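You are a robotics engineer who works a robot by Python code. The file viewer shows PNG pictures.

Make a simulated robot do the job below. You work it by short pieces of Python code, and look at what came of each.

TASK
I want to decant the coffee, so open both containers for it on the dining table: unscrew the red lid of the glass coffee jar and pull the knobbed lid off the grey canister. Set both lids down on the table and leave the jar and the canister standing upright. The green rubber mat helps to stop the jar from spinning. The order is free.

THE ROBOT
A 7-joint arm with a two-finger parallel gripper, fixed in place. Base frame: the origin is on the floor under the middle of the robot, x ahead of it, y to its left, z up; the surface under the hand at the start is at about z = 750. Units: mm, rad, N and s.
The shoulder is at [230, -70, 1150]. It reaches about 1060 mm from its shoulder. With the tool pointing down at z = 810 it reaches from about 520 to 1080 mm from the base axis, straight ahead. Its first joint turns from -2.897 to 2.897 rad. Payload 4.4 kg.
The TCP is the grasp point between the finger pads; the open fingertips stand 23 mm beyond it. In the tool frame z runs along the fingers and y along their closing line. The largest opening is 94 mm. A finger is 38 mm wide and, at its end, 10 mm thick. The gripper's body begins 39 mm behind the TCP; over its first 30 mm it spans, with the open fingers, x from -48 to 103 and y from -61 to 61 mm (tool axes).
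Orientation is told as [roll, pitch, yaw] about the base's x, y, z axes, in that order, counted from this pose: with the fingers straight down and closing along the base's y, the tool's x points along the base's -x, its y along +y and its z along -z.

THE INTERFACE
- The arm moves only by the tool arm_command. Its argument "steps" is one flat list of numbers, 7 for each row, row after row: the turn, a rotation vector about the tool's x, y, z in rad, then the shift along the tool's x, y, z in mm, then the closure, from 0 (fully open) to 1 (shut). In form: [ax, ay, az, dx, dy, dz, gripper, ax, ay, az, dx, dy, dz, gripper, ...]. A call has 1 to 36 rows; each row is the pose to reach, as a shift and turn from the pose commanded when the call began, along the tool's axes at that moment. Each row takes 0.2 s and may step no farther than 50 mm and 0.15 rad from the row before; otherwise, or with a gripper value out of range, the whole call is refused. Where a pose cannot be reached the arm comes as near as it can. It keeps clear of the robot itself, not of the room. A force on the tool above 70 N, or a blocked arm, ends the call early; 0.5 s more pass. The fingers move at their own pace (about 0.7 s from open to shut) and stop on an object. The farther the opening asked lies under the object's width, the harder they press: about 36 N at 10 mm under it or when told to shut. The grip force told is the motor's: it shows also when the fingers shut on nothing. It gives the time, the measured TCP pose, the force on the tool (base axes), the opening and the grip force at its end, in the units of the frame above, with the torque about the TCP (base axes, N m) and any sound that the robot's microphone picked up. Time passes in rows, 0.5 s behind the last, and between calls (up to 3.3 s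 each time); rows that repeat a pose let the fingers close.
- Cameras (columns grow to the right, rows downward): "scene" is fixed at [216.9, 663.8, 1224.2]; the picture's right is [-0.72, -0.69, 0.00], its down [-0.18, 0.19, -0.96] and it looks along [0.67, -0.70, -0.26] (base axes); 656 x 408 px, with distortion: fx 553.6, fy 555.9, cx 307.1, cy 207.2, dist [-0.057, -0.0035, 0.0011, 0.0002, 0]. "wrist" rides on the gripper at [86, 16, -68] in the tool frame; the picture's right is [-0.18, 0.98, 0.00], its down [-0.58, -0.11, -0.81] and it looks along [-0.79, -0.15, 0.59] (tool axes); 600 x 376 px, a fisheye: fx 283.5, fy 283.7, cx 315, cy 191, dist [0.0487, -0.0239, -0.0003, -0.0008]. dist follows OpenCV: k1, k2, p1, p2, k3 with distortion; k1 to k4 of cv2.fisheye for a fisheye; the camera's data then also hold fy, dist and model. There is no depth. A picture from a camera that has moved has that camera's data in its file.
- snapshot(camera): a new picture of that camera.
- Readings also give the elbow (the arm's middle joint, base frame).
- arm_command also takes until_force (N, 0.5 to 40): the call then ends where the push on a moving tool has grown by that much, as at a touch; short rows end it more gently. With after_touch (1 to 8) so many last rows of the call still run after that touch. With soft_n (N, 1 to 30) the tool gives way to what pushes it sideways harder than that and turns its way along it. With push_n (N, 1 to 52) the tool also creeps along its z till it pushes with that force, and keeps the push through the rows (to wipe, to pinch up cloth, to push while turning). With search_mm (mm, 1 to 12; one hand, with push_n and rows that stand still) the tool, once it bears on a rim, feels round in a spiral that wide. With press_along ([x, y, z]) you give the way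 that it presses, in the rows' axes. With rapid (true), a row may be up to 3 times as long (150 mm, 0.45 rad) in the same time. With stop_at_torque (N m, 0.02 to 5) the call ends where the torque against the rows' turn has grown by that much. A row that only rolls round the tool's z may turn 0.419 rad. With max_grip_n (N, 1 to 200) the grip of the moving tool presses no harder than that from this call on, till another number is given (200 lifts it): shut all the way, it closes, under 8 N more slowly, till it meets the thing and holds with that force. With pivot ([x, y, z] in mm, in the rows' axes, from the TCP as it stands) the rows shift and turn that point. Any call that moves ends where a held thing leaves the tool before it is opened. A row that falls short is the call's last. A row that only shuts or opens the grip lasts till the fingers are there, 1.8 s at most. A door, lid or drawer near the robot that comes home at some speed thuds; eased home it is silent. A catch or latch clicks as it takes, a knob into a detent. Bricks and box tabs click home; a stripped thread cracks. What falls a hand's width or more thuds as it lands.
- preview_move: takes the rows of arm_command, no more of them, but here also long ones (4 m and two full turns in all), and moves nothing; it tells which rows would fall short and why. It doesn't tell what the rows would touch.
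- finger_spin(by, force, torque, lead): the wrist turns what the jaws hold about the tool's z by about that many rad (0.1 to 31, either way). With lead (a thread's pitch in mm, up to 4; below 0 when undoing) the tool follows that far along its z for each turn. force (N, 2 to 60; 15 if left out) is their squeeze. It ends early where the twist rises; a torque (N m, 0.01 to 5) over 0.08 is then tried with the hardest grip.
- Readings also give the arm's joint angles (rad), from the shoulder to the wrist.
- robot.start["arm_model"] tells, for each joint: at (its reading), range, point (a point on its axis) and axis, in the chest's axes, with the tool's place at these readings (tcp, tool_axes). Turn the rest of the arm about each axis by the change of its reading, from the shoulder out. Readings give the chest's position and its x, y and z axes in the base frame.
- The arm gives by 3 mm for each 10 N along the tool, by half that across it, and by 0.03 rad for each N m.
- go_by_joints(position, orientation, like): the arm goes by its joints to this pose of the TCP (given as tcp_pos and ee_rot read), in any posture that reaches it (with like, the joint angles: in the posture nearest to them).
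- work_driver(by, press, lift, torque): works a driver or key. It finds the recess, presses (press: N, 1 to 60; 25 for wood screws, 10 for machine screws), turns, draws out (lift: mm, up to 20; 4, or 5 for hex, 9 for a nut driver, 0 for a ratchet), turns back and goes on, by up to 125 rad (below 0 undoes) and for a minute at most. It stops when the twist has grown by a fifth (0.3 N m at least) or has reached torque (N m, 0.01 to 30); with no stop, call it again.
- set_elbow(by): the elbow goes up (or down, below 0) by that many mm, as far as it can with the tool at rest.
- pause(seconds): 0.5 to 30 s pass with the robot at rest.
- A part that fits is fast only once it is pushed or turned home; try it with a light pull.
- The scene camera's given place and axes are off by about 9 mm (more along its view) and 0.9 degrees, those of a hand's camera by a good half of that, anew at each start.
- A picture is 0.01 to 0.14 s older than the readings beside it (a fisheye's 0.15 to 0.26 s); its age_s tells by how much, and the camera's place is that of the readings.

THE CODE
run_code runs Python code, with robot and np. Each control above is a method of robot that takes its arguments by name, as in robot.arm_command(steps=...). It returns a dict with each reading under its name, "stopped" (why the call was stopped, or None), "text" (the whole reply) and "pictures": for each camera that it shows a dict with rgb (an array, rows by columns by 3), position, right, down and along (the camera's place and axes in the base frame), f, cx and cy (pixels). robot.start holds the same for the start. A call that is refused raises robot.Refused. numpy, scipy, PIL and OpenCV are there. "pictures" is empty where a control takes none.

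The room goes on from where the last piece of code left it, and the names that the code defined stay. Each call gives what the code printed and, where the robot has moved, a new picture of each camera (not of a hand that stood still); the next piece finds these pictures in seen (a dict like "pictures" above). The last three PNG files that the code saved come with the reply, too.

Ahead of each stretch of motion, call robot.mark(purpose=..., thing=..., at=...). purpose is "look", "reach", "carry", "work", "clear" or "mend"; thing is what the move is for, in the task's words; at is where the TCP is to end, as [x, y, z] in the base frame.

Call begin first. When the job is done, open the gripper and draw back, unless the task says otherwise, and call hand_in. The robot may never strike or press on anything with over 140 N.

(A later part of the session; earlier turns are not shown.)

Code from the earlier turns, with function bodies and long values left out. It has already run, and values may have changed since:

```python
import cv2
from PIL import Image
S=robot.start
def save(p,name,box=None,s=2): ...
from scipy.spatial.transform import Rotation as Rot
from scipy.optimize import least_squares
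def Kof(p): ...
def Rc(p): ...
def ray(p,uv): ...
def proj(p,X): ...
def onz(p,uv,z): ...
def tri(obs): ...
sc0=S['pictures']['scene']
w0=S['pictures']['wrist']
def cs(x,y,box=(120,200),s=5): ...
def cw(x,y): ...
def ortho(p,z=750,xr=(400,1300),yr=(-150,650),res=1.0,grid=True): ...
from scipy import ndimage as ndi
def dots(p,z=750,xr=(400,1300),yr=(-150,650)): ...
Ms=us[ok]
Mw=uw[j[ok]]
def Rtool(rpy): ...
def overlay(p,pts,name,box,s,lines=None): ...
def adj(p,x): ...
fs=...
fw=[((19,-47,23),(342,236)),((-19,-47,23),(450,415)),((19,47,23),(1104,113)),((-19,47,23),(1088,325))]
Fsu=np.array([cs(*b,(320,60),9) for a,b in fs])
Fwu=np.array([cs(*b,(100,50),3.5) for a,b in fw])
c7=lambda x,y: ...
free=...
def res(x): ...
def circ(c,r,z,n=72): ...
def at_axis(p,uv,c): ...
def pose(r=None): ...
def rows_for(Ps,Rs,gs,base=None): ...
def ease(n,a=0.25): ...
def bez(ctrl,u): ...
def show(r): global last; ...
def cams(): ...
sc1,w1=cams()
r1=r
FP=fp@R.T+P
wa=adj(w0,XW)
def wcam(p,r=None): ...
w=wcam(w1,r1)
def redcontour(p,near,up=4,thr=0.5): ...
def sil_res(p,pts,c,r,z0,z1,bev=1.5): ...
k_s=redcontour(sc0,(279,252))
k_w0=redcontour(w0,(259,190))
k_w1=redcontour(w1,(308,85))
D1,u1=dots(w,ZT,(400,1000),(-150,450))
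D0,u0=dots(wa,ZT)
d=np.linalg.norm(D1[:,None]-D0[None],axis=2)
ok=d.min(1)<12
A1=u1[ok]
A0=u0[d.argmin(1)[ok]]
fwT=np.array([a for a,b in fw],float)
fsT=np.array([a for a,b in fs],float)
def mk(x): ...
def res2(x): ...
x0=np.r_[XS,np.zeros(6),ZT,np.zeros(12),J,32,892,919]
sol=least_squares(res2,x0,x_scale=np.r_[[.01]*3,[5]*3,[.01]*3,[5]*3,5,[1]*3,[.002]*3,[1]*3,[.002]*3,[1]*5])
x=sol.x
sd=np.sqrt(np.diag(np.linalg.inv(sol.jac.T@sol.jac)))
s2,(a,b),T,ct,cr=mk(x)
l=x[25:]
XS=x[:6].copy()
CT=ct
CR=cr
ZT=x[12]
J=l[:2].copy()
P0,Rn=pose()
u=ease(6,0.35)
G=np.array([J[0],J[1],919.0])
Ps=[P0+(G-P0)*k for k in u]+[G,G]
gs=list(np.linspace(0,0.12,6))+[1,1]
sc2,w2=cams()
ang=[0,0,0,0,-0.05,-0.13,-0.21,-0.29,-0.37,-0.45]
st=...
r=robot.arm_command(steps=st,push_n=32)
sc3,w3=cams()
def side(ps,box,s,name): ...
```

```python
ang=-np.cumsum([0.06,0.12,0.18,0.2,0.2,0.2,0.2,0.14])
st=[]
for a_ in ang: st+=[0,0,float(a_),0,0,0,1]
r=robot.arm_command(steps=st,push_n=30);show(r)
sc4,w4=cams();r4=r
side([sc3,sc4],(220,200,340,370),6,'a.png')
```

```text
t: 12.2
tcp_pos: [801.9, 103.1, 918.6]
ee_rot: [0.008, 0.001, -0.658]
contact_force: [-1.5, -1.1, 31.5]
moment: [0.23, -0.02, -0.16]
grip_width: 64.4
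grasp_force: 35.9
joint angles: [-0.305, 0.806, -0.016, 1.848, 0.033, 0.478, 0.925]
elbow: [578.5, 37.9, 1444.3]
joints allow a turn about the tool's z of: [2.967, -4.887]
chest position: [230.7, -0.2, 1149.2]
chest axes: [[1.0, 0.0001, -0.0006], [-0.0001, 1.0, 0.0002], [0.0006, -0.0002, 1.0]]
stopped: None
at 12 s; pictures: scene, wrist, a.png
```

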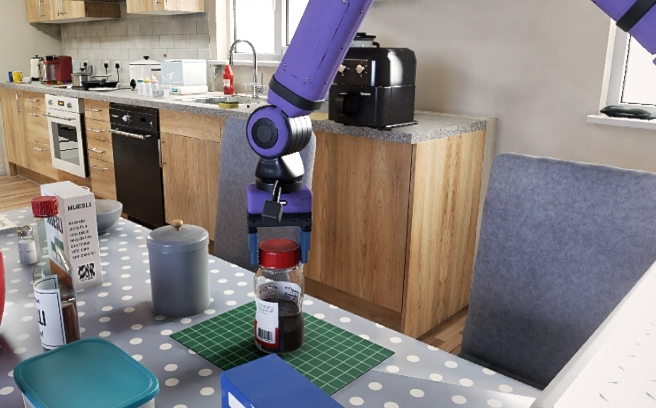

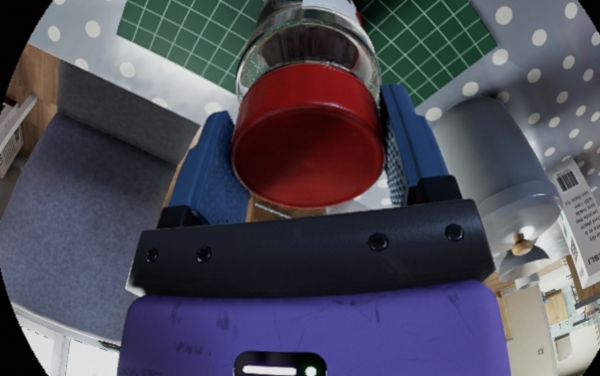

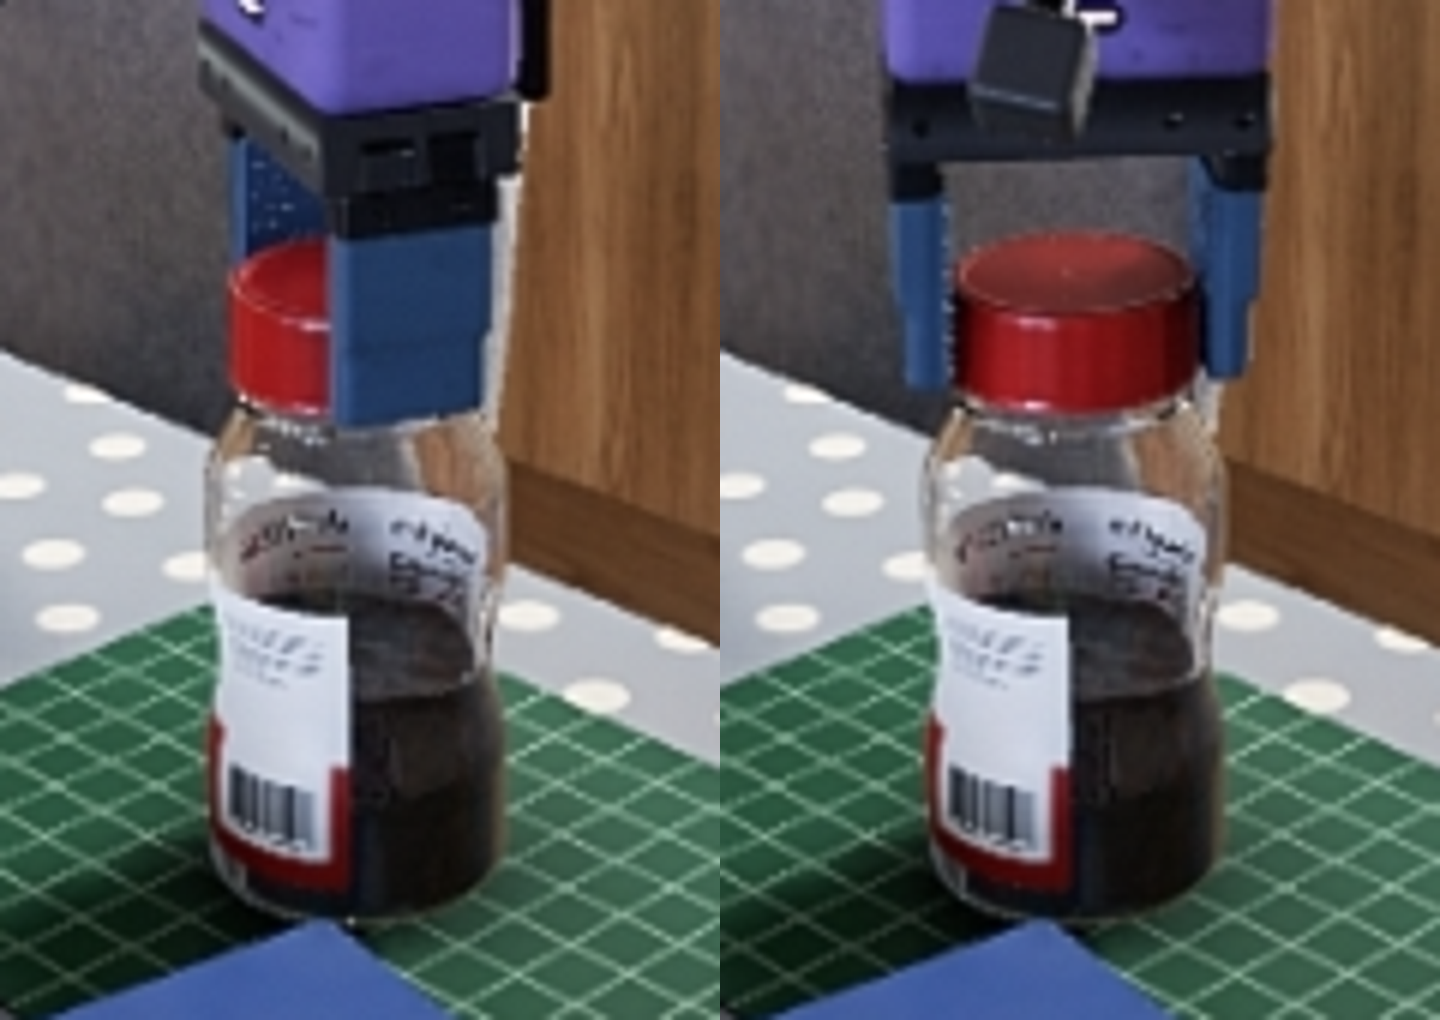

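```python
ang=-4.3*ease(17,0.2)
print(np.diff(ang).min())
st=[]
for a_ in ang: st+=[0,0,float(a_),0,0,0,1]
print(robot.preview_move(steps=st)['text'])
r=robot.arm_command(steps=st,push_n=10);show(r)
sc5,w5=cams();r5=r
side([sc2,sc5],(220,200,340,370),6,'a.png')
```

```text
-0.3150862068965523
every row is in reach
t: 16.0
tcp_pos: [801.4, 104.5, 920.6]
ee_rot: [0.008, 0.002, -2.64]
contact_force: [0.1, 1.4, 10.3]
moment: [-0.18, -0.09, -0.07]
grip_width: 64.0
grasp_force: 36.0
joint angles: [0.314, 1.033, 0.864, 1.852, -1.105, 0.829, -2.491]
elbow: [633.3, -167.3, 1366.0]
joints allow a turn about the tool's z of: [6.283, -0.524]
chest position: [231.5, -0.3, 1149.0]
chest axes: [[1.0, 0.0, -0.0013], [0.0, 1.0, 0.0002], [0.0013, -0.0002, 1.0]]
stopped: None
at 16 s; pictures: scene, wrist, a.png
```

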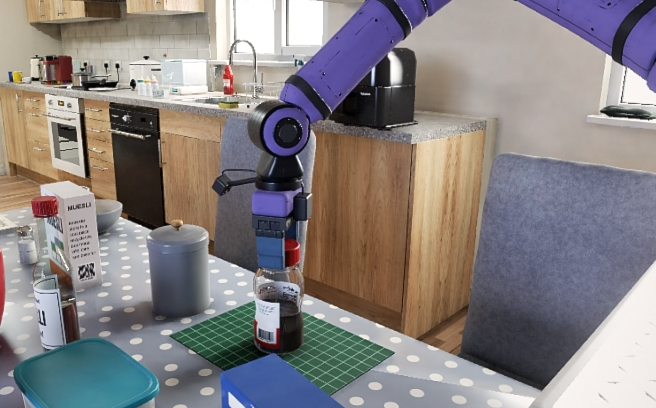

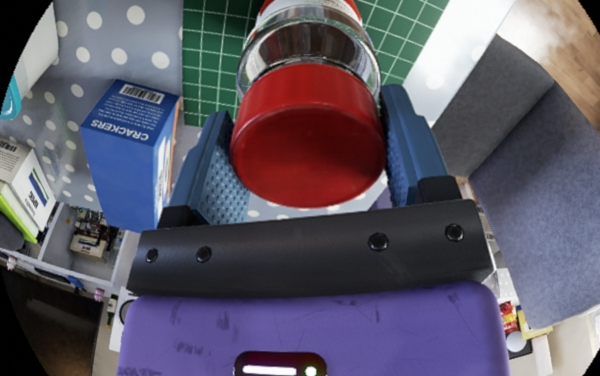

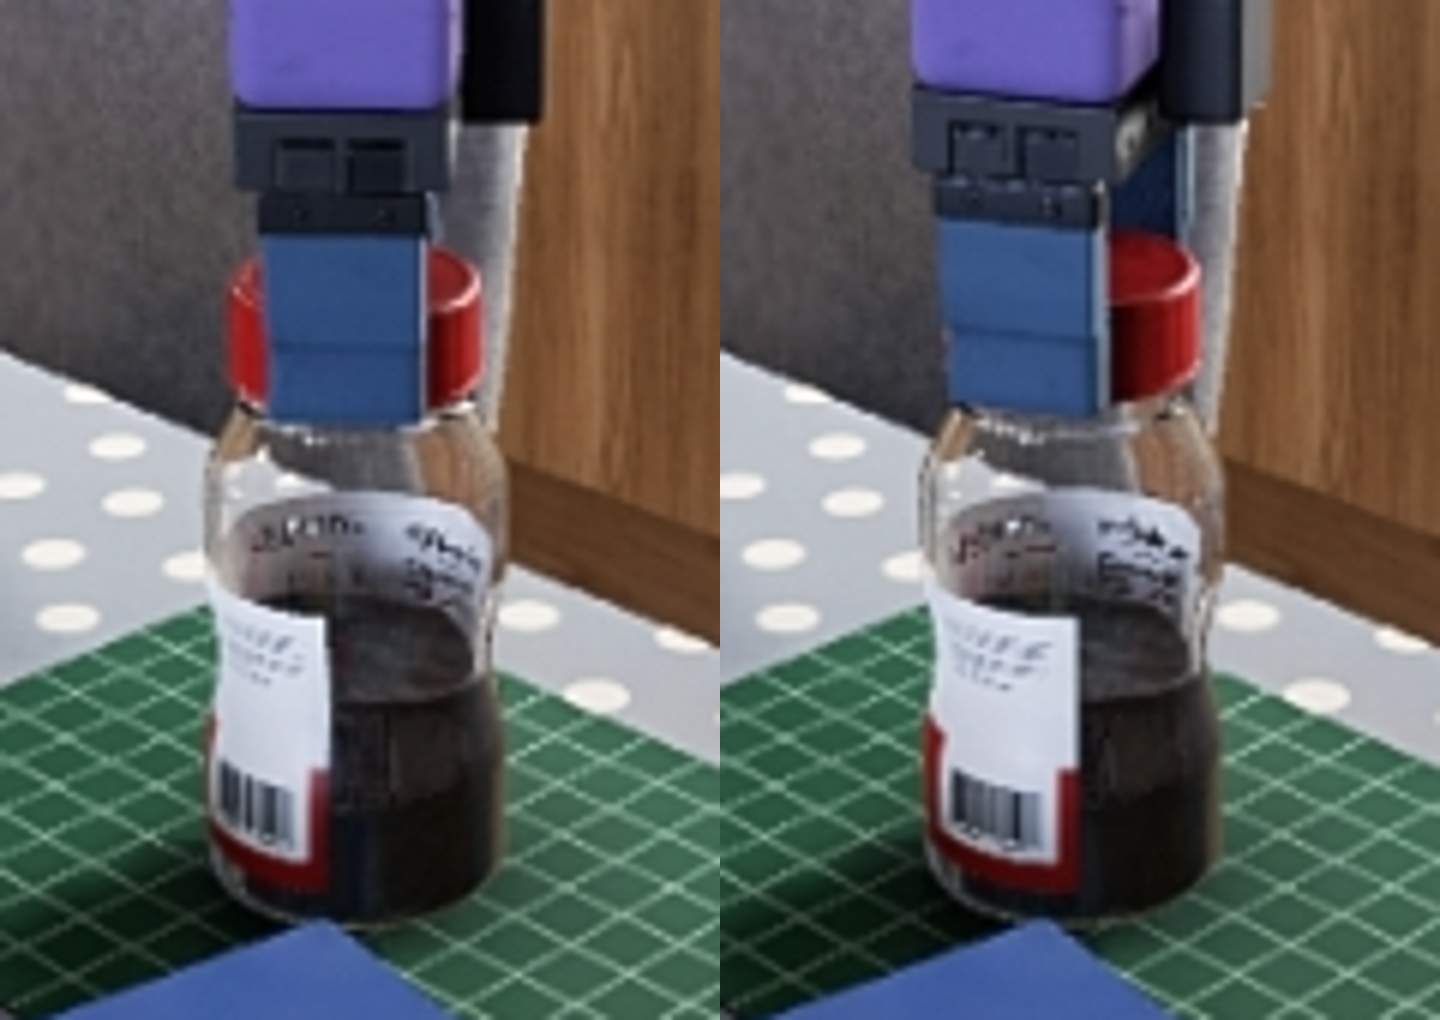

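```python
st=[]
for a_,z_ in [(-0.18,0),(-0.35,-0.3),(-0.35,-2.5),(-0.35,-5),(-0.35,-7),(-0.35,-7),(-0.35,-7)]: st+=[0,0,a_,0,0,z_,1]
r=robot.arm_command(steps=st);show(r)
sc6,w6=cams();r6=r
side([sc5,sc6],(220,200,340,370),6,'a.png');side([w5,w6],(210,0,410,150),4,'b.png')
```

```text
t: 17.4
tcp_pos: [801.5, 104.9, 923.4]
ee_rot: [-0.001, -0.001, -2.28]
contact_force: [1.0, -0.1, -0.3]
mean force: [0.14, -0.26, -0.04]
moment: [0.01, 0.0, -0.04]
grip_width: 64.0
grasp_force: 36.0
joint angles: [0.347, 1.061, 0.918, 1.852, -1.14, 0.869, -2.834]
elbow: [636.0, -178.6, 1355.4]
joints allow a turn about the tool's z of: [6.283, -0.175]
chest position: [231.5, -0.2, 1148.5]
chest axes: [[1.0, 0.0, -0.0016], [0.0, 1.0, 0.0002], [0.0016, -0.0002, 1.0]]
stopped: None
at 17 s; pictures: scene, wrist, a.png, b.png
```

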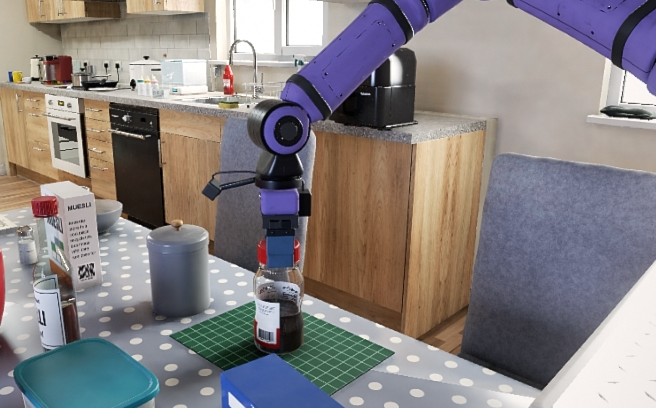

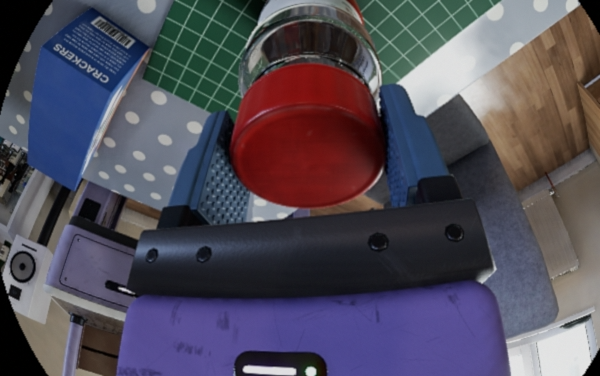

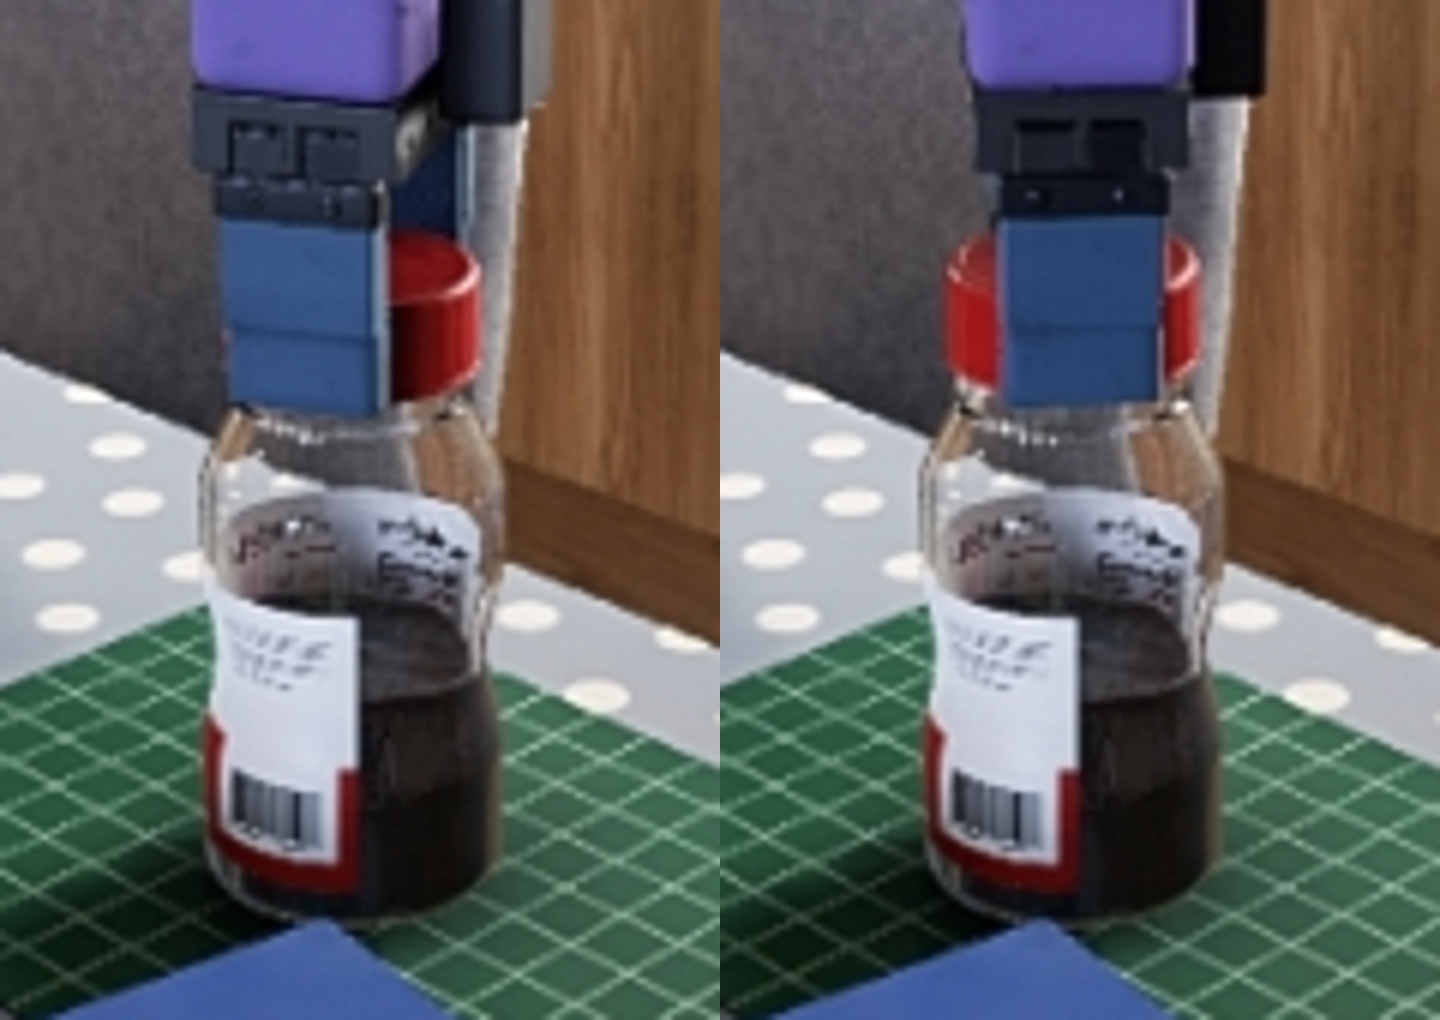

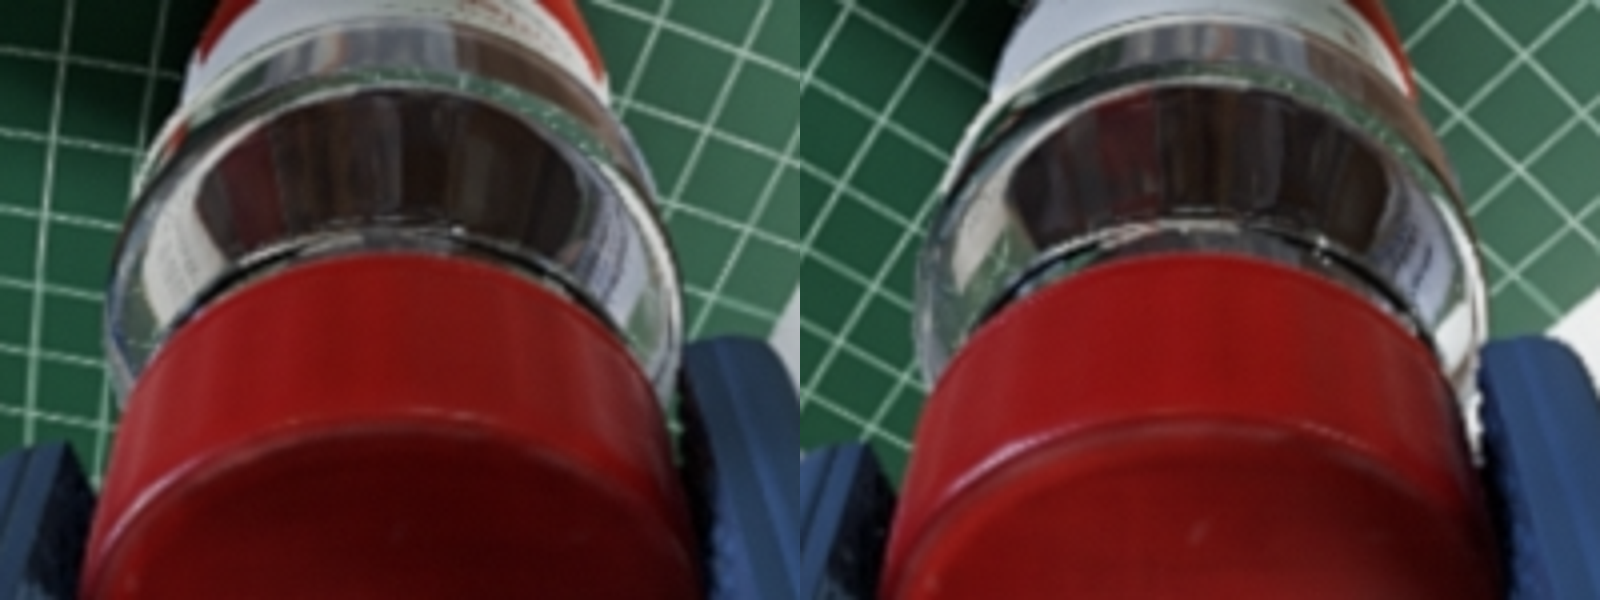

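```python
robot.mark(purpose="work",thing="red lid of the glass coffee jar",at=[801,105,955])
st=[]
for z_ in [-3,-7,-12,-17,-22,-27,-32]: st+=[0,0,0,0,0,z_,1]
r=robot.arm_command(steps=st,until_force=2.2);show(r)
sc7,w7=cams();r7=r
side([sc6,sc7],(220,200,340,370),6,'a.png')
```

```text
t: 19.2
tcp_pos: [801.3, 103.3, 955.3]
ee_rot: [-0.001, -0.001, -2.28]
contact_force: [0.7, 0.4, -0.1]
moment: [0.02, 0.01, 0.01]
grip_width: 4.4
grasp_force: 0.0
joint angles: [0.37, 1.018, 0.956, 1.861, -1.091, 0.901, -2.864]
elbow: [625.3, -188.6, 1374.3]
joints allow a turn about the tool's z of: [6.283, -0.175]
chest position: [231.5, -0.2, 1148.5]
chest axes: [[1.0, 0.0, -0.0016], [0.0, 1.0, 0.0002], [0.0016, -0.0002, 1.0]]
stopped in row 7: the held thing left the tool; the commanded pose is now the measured one
stopped: stopped in row 7: the held thing left the tool; the commanded pose is now the measured one
at 19 s; pictures: scene, wrist, a.png
```

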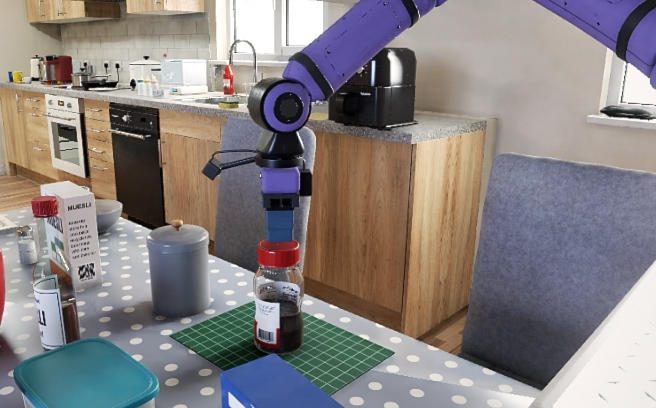

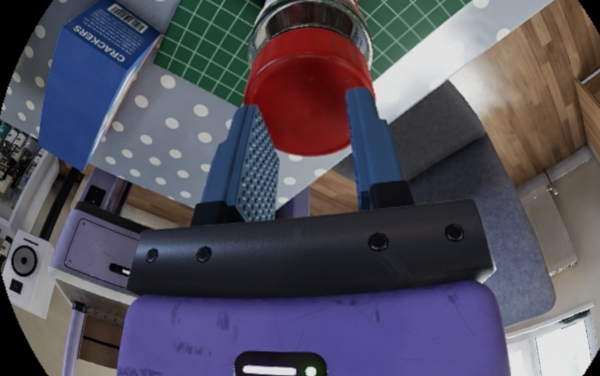

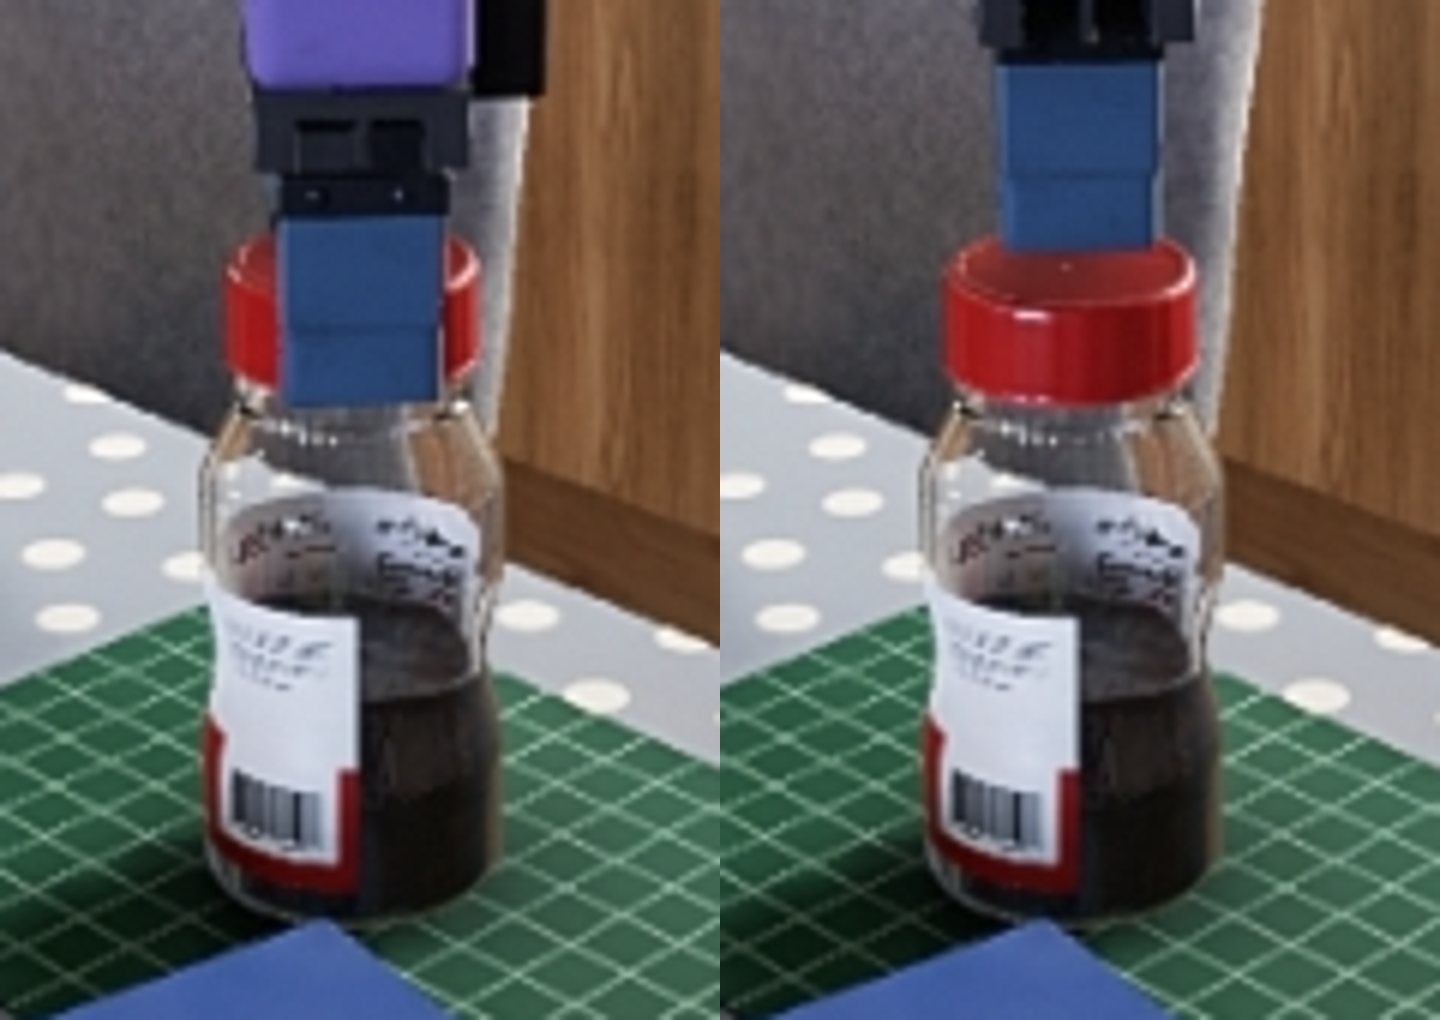

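```python
s=adj(seen['scene'],XS);w=wcam(seen['wrist'],r7)
k=redcontour(s,(279,255))
f=least_squares(lambda v:np.r_[sil_res(s,k,J+v[0]*np.array([.69,.72]),31.8,893+v[1],918.8+v[1])],[0,3],loss='soft_l1',f_scale=.3);print('lateral shift, rise',f.x)
s0=adj(sc0,XS)
f0=least_squares(lambda v:np.r_[sil_res(s0,k_s,J+v[0]*np.array([.69,.72]),31.8,893+v[1],918.8+v[1])],[0,3],loss='soft_l1',f_scale=.3);print('at start',f0.x)
Jn=J+f.x[0]*np.array([.69,.72]);L=[circ(Jn,31.8,893+f.x[1]),circ(Jn,31.8,917.3+f.x[1])]
overlay(s,None,'a.png',(240,215,320,295),12,L);overlay(w,None,'b.png',(200,0,420,220),5,L)
```

```text
lateral shift, rise [1.09 3.29]
at start [-0.03  0.11]
at 19 s; pictures: a.png, b.png
```

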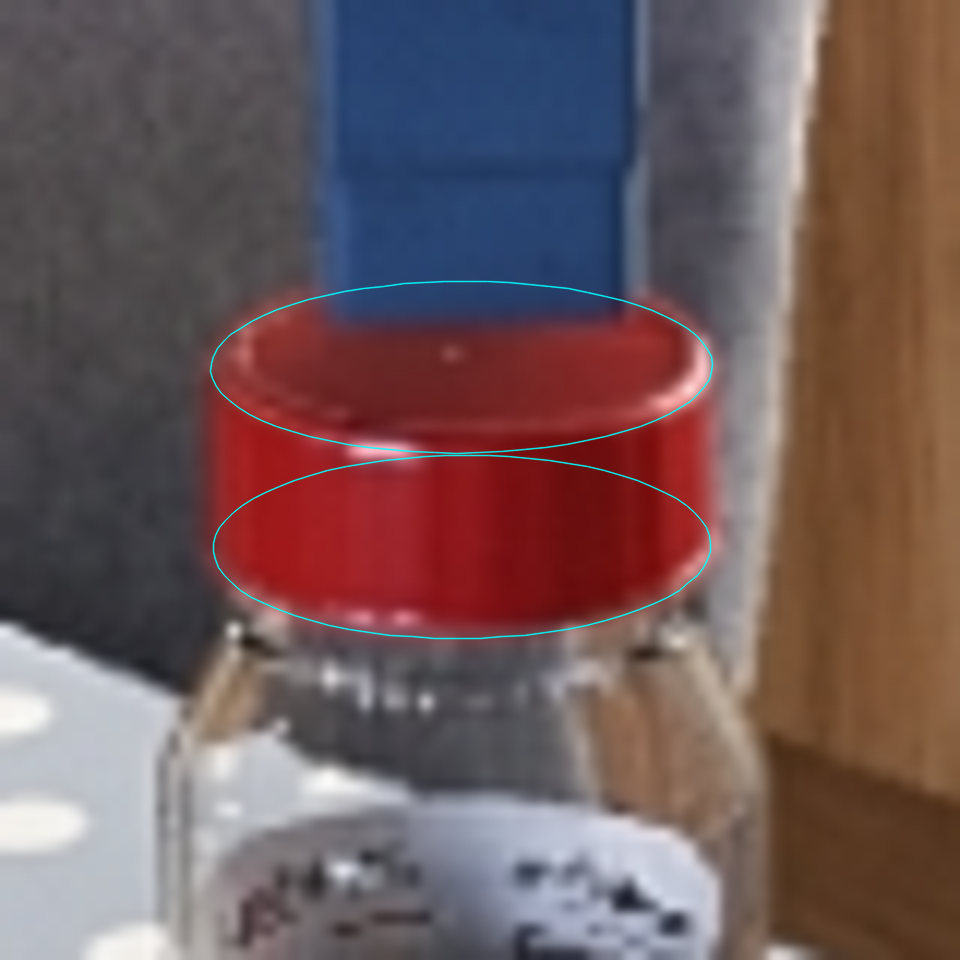

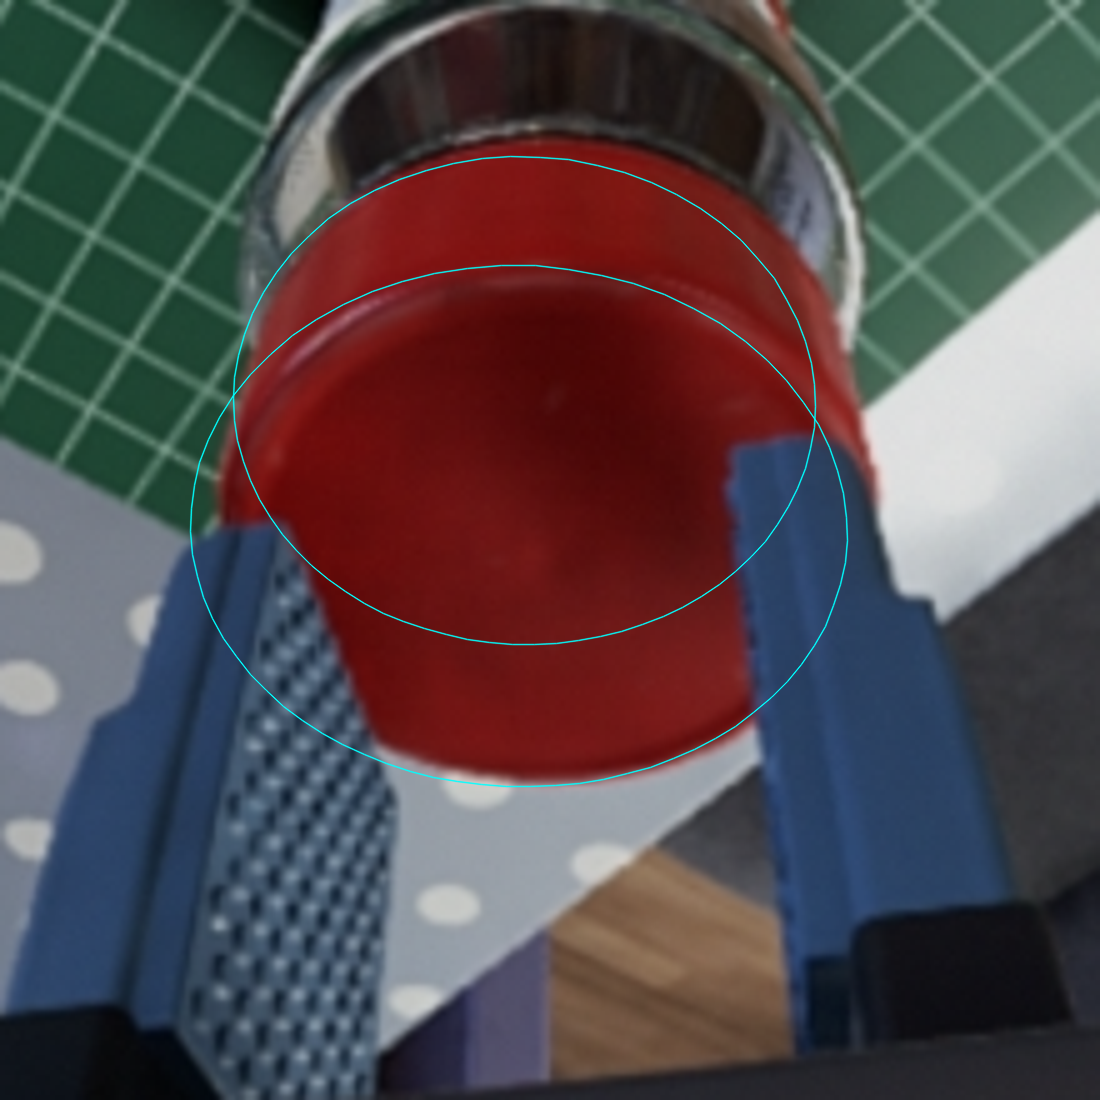

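```python
robot.mark(purpose="mend",thing="red lid of the glass coffee jar",at=[802,104,922.5])
P0,Rn=pose();G=np.array([802.2,104.1,922.5]);dT=Rn.T@(G-P0)
st=[];a_=0
for da in [0.12,0.25,0.25,0.2]:
    a_+=da;st+=[0,0,a_,0,0,0,0.05]
for da,k in zip([0.145,0.145,0.145,0.1,0.05],ease(5,0.3)):
    a_+=da;st+=[0,0,a_]+list(dT*k)+[0.05]
for i in range(3): st+=[0,0,a_]+list(dT)+[1]
r=robot.arm_command(steps=[float(v) for v in st]);show(r)
sc8,w8=cams();r8=r
side([sc7,sc8],(220,200,340,370),6,'a.png')
```

```text
t: 22.4
tcp_pos: [801.1, 105.0, 922.2]
ee_rot: [0.0, 0.001, 2.599]
contact_force: [1.1, 0.2, 0.5]
mean force: [-0.11, 0.55, 0.4]
moment: [0.02, -0.07, 0.0]
grip_width: 64.0
grasp_force: 35.9
joint angles: [0.182, 0.925, 0.656, 1.854, -0.887, 0.682, -1.59]
elbow: [621.4, -118.8, 1405.6]
joints allow a turn about the tool's z of: [6.283, -1.571]
chest position: [231.5, 0.0, 1148.5]
chest axes: [[1.0, 0.0, -0.0016], [0.0, 1.0, 0.0001], [0.0016, -0.0001, 1.0]]
stopped: None
at 22 s; pictures: scene, wrist, a.png
```

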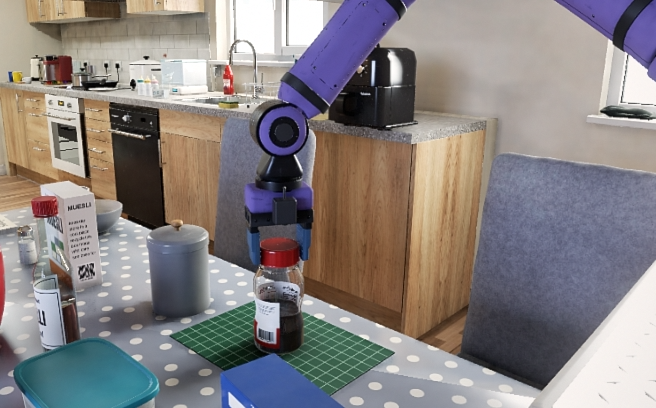

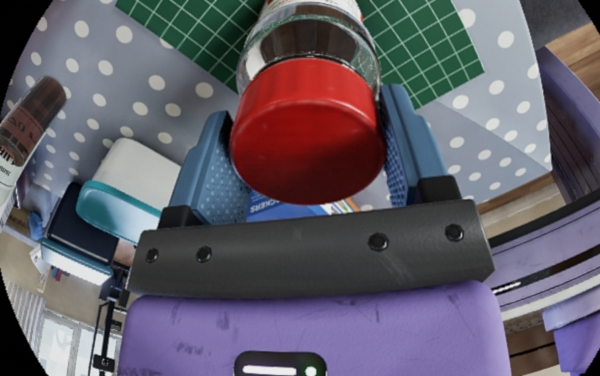

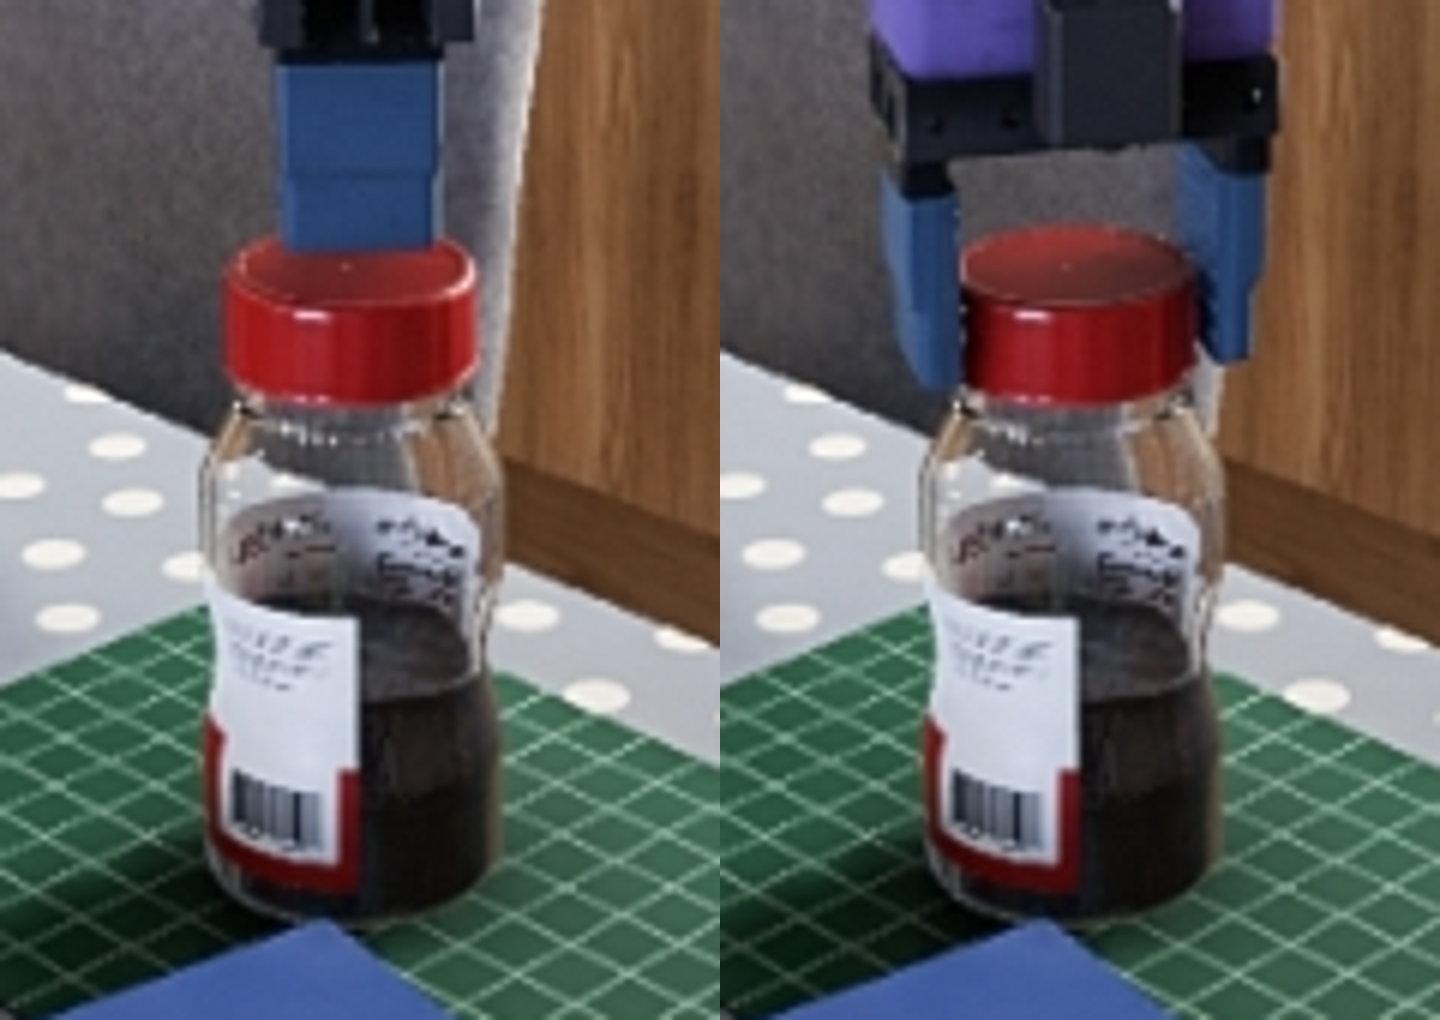

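```python
robot.mark(purpose="work",thing="red lid of the glass coffee jar",at=[801,105,931])
st=[]
for z_ in [-2,-5.5,-9]: st+=[0,0,0,0,0,z_,1]
r=robot.arm_command(steps=st);show(r)
sc9,w9=cams();r9=r
side([sc8,sc9],(220,200,340,370),6,'a.png');side([w8,w9],(210,0,410,150),4,'b.png')
```

```text
t: 23.2
tcp_pos: [800.3, 104.9, 931.5]
ee_rot: [0.002, -0.001, 2.599]
contact_force: [-0.8, -0.7, 0.1]
moment: [0.02, -0.01, 0.0]
grip_width: 64.0
grasp_force: 35.7
joint angles: [0.192, 0.913, 0.67, 1.852, -0.871, 0.7, -1.602]
elbow: [617.8, -117.1, 1407.9]
joints allow a turn about the tool's z of: [6.283, -1.571]
chest position: [231.5, -0.1, 1148.6]
chest axes: [[1.0, 0.0, -0.0015], [0.0, 1.0, 0.0002], [0.0015, -0.0002, 1.0]]
stopped: None
at 23 s; pictures: scene, wrist, a.png, b.png
```

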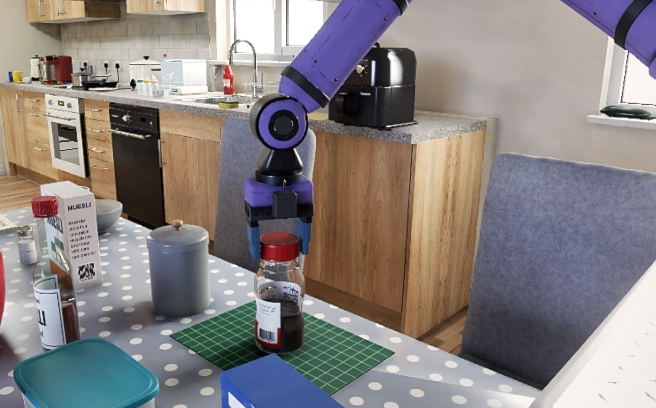

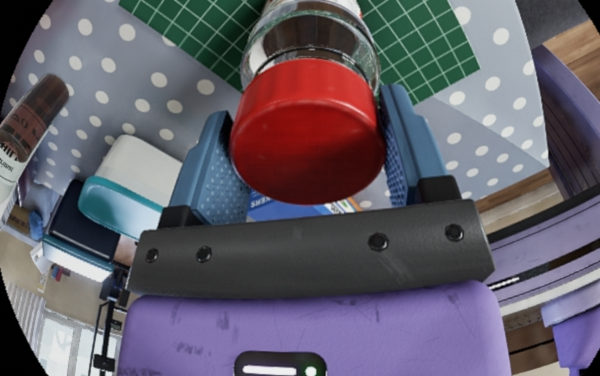

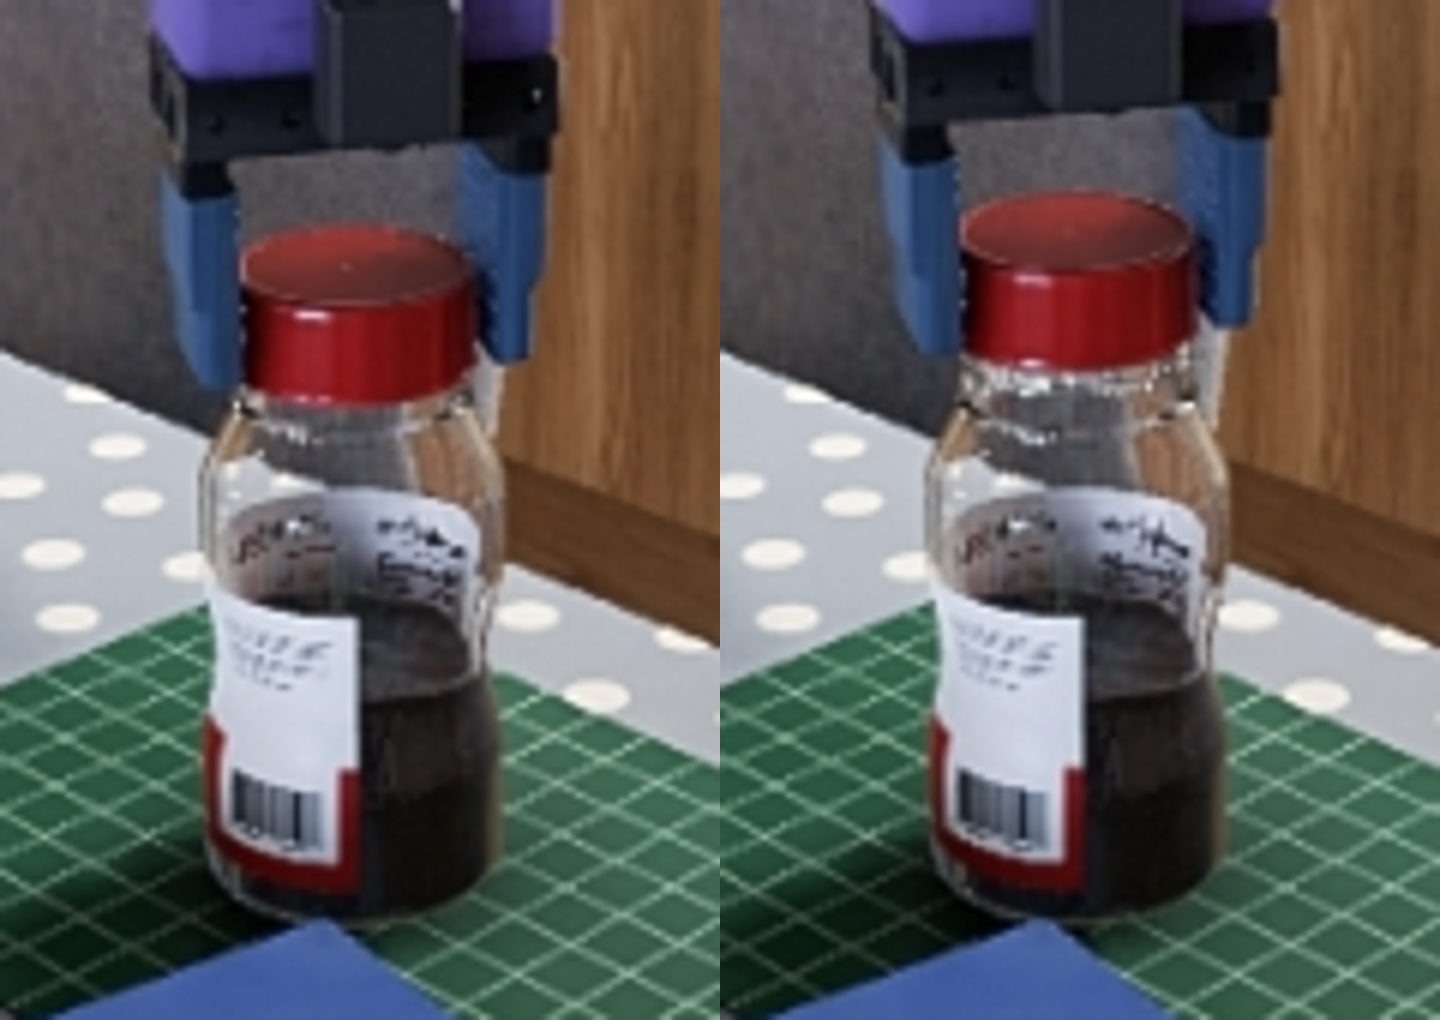

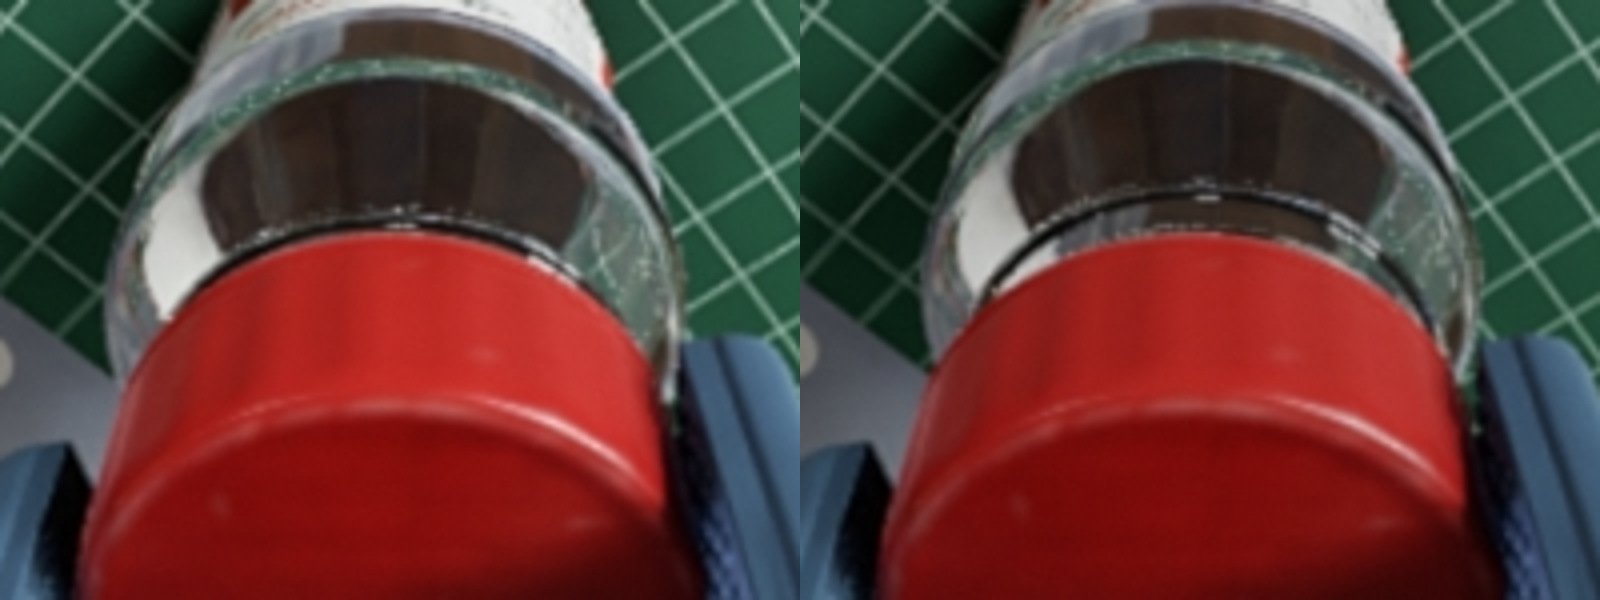

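```python
P0,Rn=pose();Rg=Rtool([0,0,2.6])
A=P0+[0,0,24];B=np.array([595,95,784.])
n=15;t=(np.arange(n)+.5)/n;v=np.minimum(np.minimum(1,0.55+t*2),(1-t)/0.35+0.05);u=np.cumsum(v)/v.sum()
Ps=np.vstack([P0+[0,0,4],P0+[0,0,12],A,bez([A,A+[0,0,45],[B[0],B[1],1030],B],u)])
print(Ps.round())
st=rows_for(Ps,[Rg]*len(Ps),[1]*len(Ps))
pv=robot.preview_move(steps=st)['text'];print(pv)
if 'every row is in reach' in pv:
    robot.mark(purpose="carry",thing="red lid of the glass coffee jar",at=[595,95,776])
    r=robot.arm_command(steps=st);show(r)
    if not r['stopped'] and r['grip_width']>60:
        st=[]
        for z_ in np.arange(2,17,2): st+=[0,0,0,0,0,float(z_),1]
        r=robot.arm_command(steps=st,until_force=3);show(r)
```

```text
[[800. 105. 936.]
 [800. 105. 944.]
 [800. 105. 956.]
 [792. 104. 971.]
 [772. 104. 981.]
 [746. 102. 986.]
 [717. 101. 984.]
 [689. 100. 975.]
 [663.  98. 961.]
 [641.  97. 941.]
 [624.  96. 916.]
 [612.  96. 890.]
 [603.  95. 861.]
 [598.  95. 835.]
 [596.  95. 814.]
 [595.  95. 798.]
 [595.  95. 788.]
 [595.  95. 784.]]
every row is in reach
t: 27.3
tcp_pos: [595.0, 94.3, 781.4]
ee_rot: [0.002, -0.001, 2.597]
contact_force: [0.5, -0.2, -0.1]
moment: [0.03, 0.0, 0.04]
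grip_width: 64.0
grasp_force: 36.2
joint angles: [-0.096, 1.026, 0.347, 2.292, -2.026, 0.33, -0.271]
elbow: [648.8, -18.6, 1359.2]
joints allow a turn about the tool's z of: [4.014, -3.665]
chest position: [231.3, 0.1, 1148.6]
chest axes: [[1.0, -0.0001, -0.0014], [0.0001, 1.0, 0.0], [0.0014, 0.0, 1.0]]
stopped: None
t: 28.9
tcp_pos: [596.3, 94.6, 776.1]
ee_rot: [0.002, -0.001, 2.599]
contact_force: [-0.1, -0.5, 0.8]
moment: [-0.04, -0.03, -0.04]
grip_width: 64.0
grasp_force: 36.0
joint angles: [-0.091, 1.044, 0.351, 2.281, -2.037, 0.339, -0.267]
elbow: [650.2, -19.8, 1348.3]
joints allow a turn about the tool's z of: [4.014, -3.665]
chest position: [231.3, 0.1, 1148.6]
chest axes: [[1.0, 0.0, -0.0014], [0.0, 1.0, 0.0], [0.0014, 0.0, 1.0]]
stopped in row 6: the force on the tool changed by as much as was asked; the commanded pose now lies on the row's line, as far along as the tool got
stopped: stopped in row 6: the force on the tool changed by as much as was asked; the commanded pose now lies on the row's line, as far along as the tool got
at 29 s; pictures: scene, wrist
```

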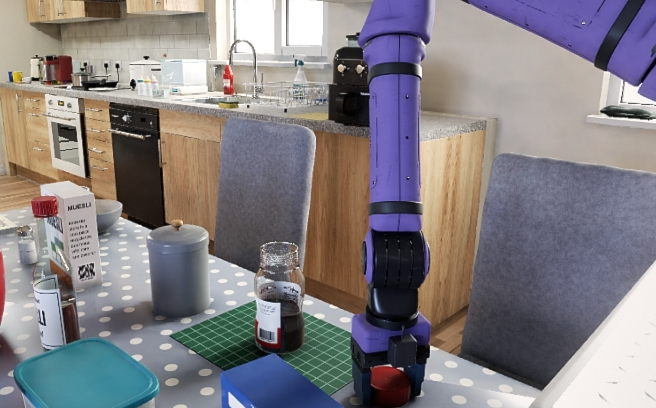

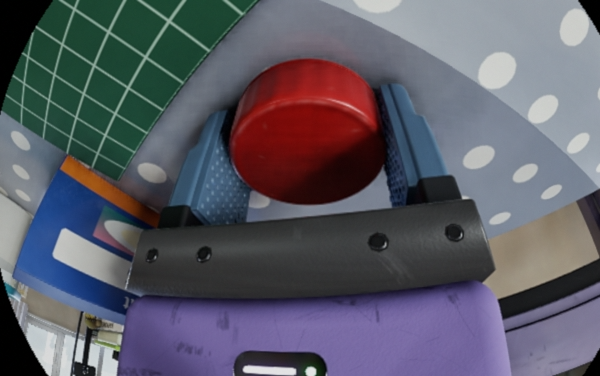

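```python
s=adj(seen['scene'],XS);w=wcam(w4,r4)
K,e=tri([(s,cs(337,145,(135,205),8)),(w,(522.5,244.5))]);print(K,e)
C=K[:2]
L=[circ(C,10.3,K[2]),circ(C,54.5,886),circ(C,54.5,869),circ(C,52,751)]
overlay(s,[K],'a.png',(135,205,225,330),10,L);overlay(w,[K],'b.png',(420,80,580,280),6,L)
```

```text
[1008.79  147.27  915.46] [2.3, 2.3]
at 29 s; pictures: a.png, b.png
```

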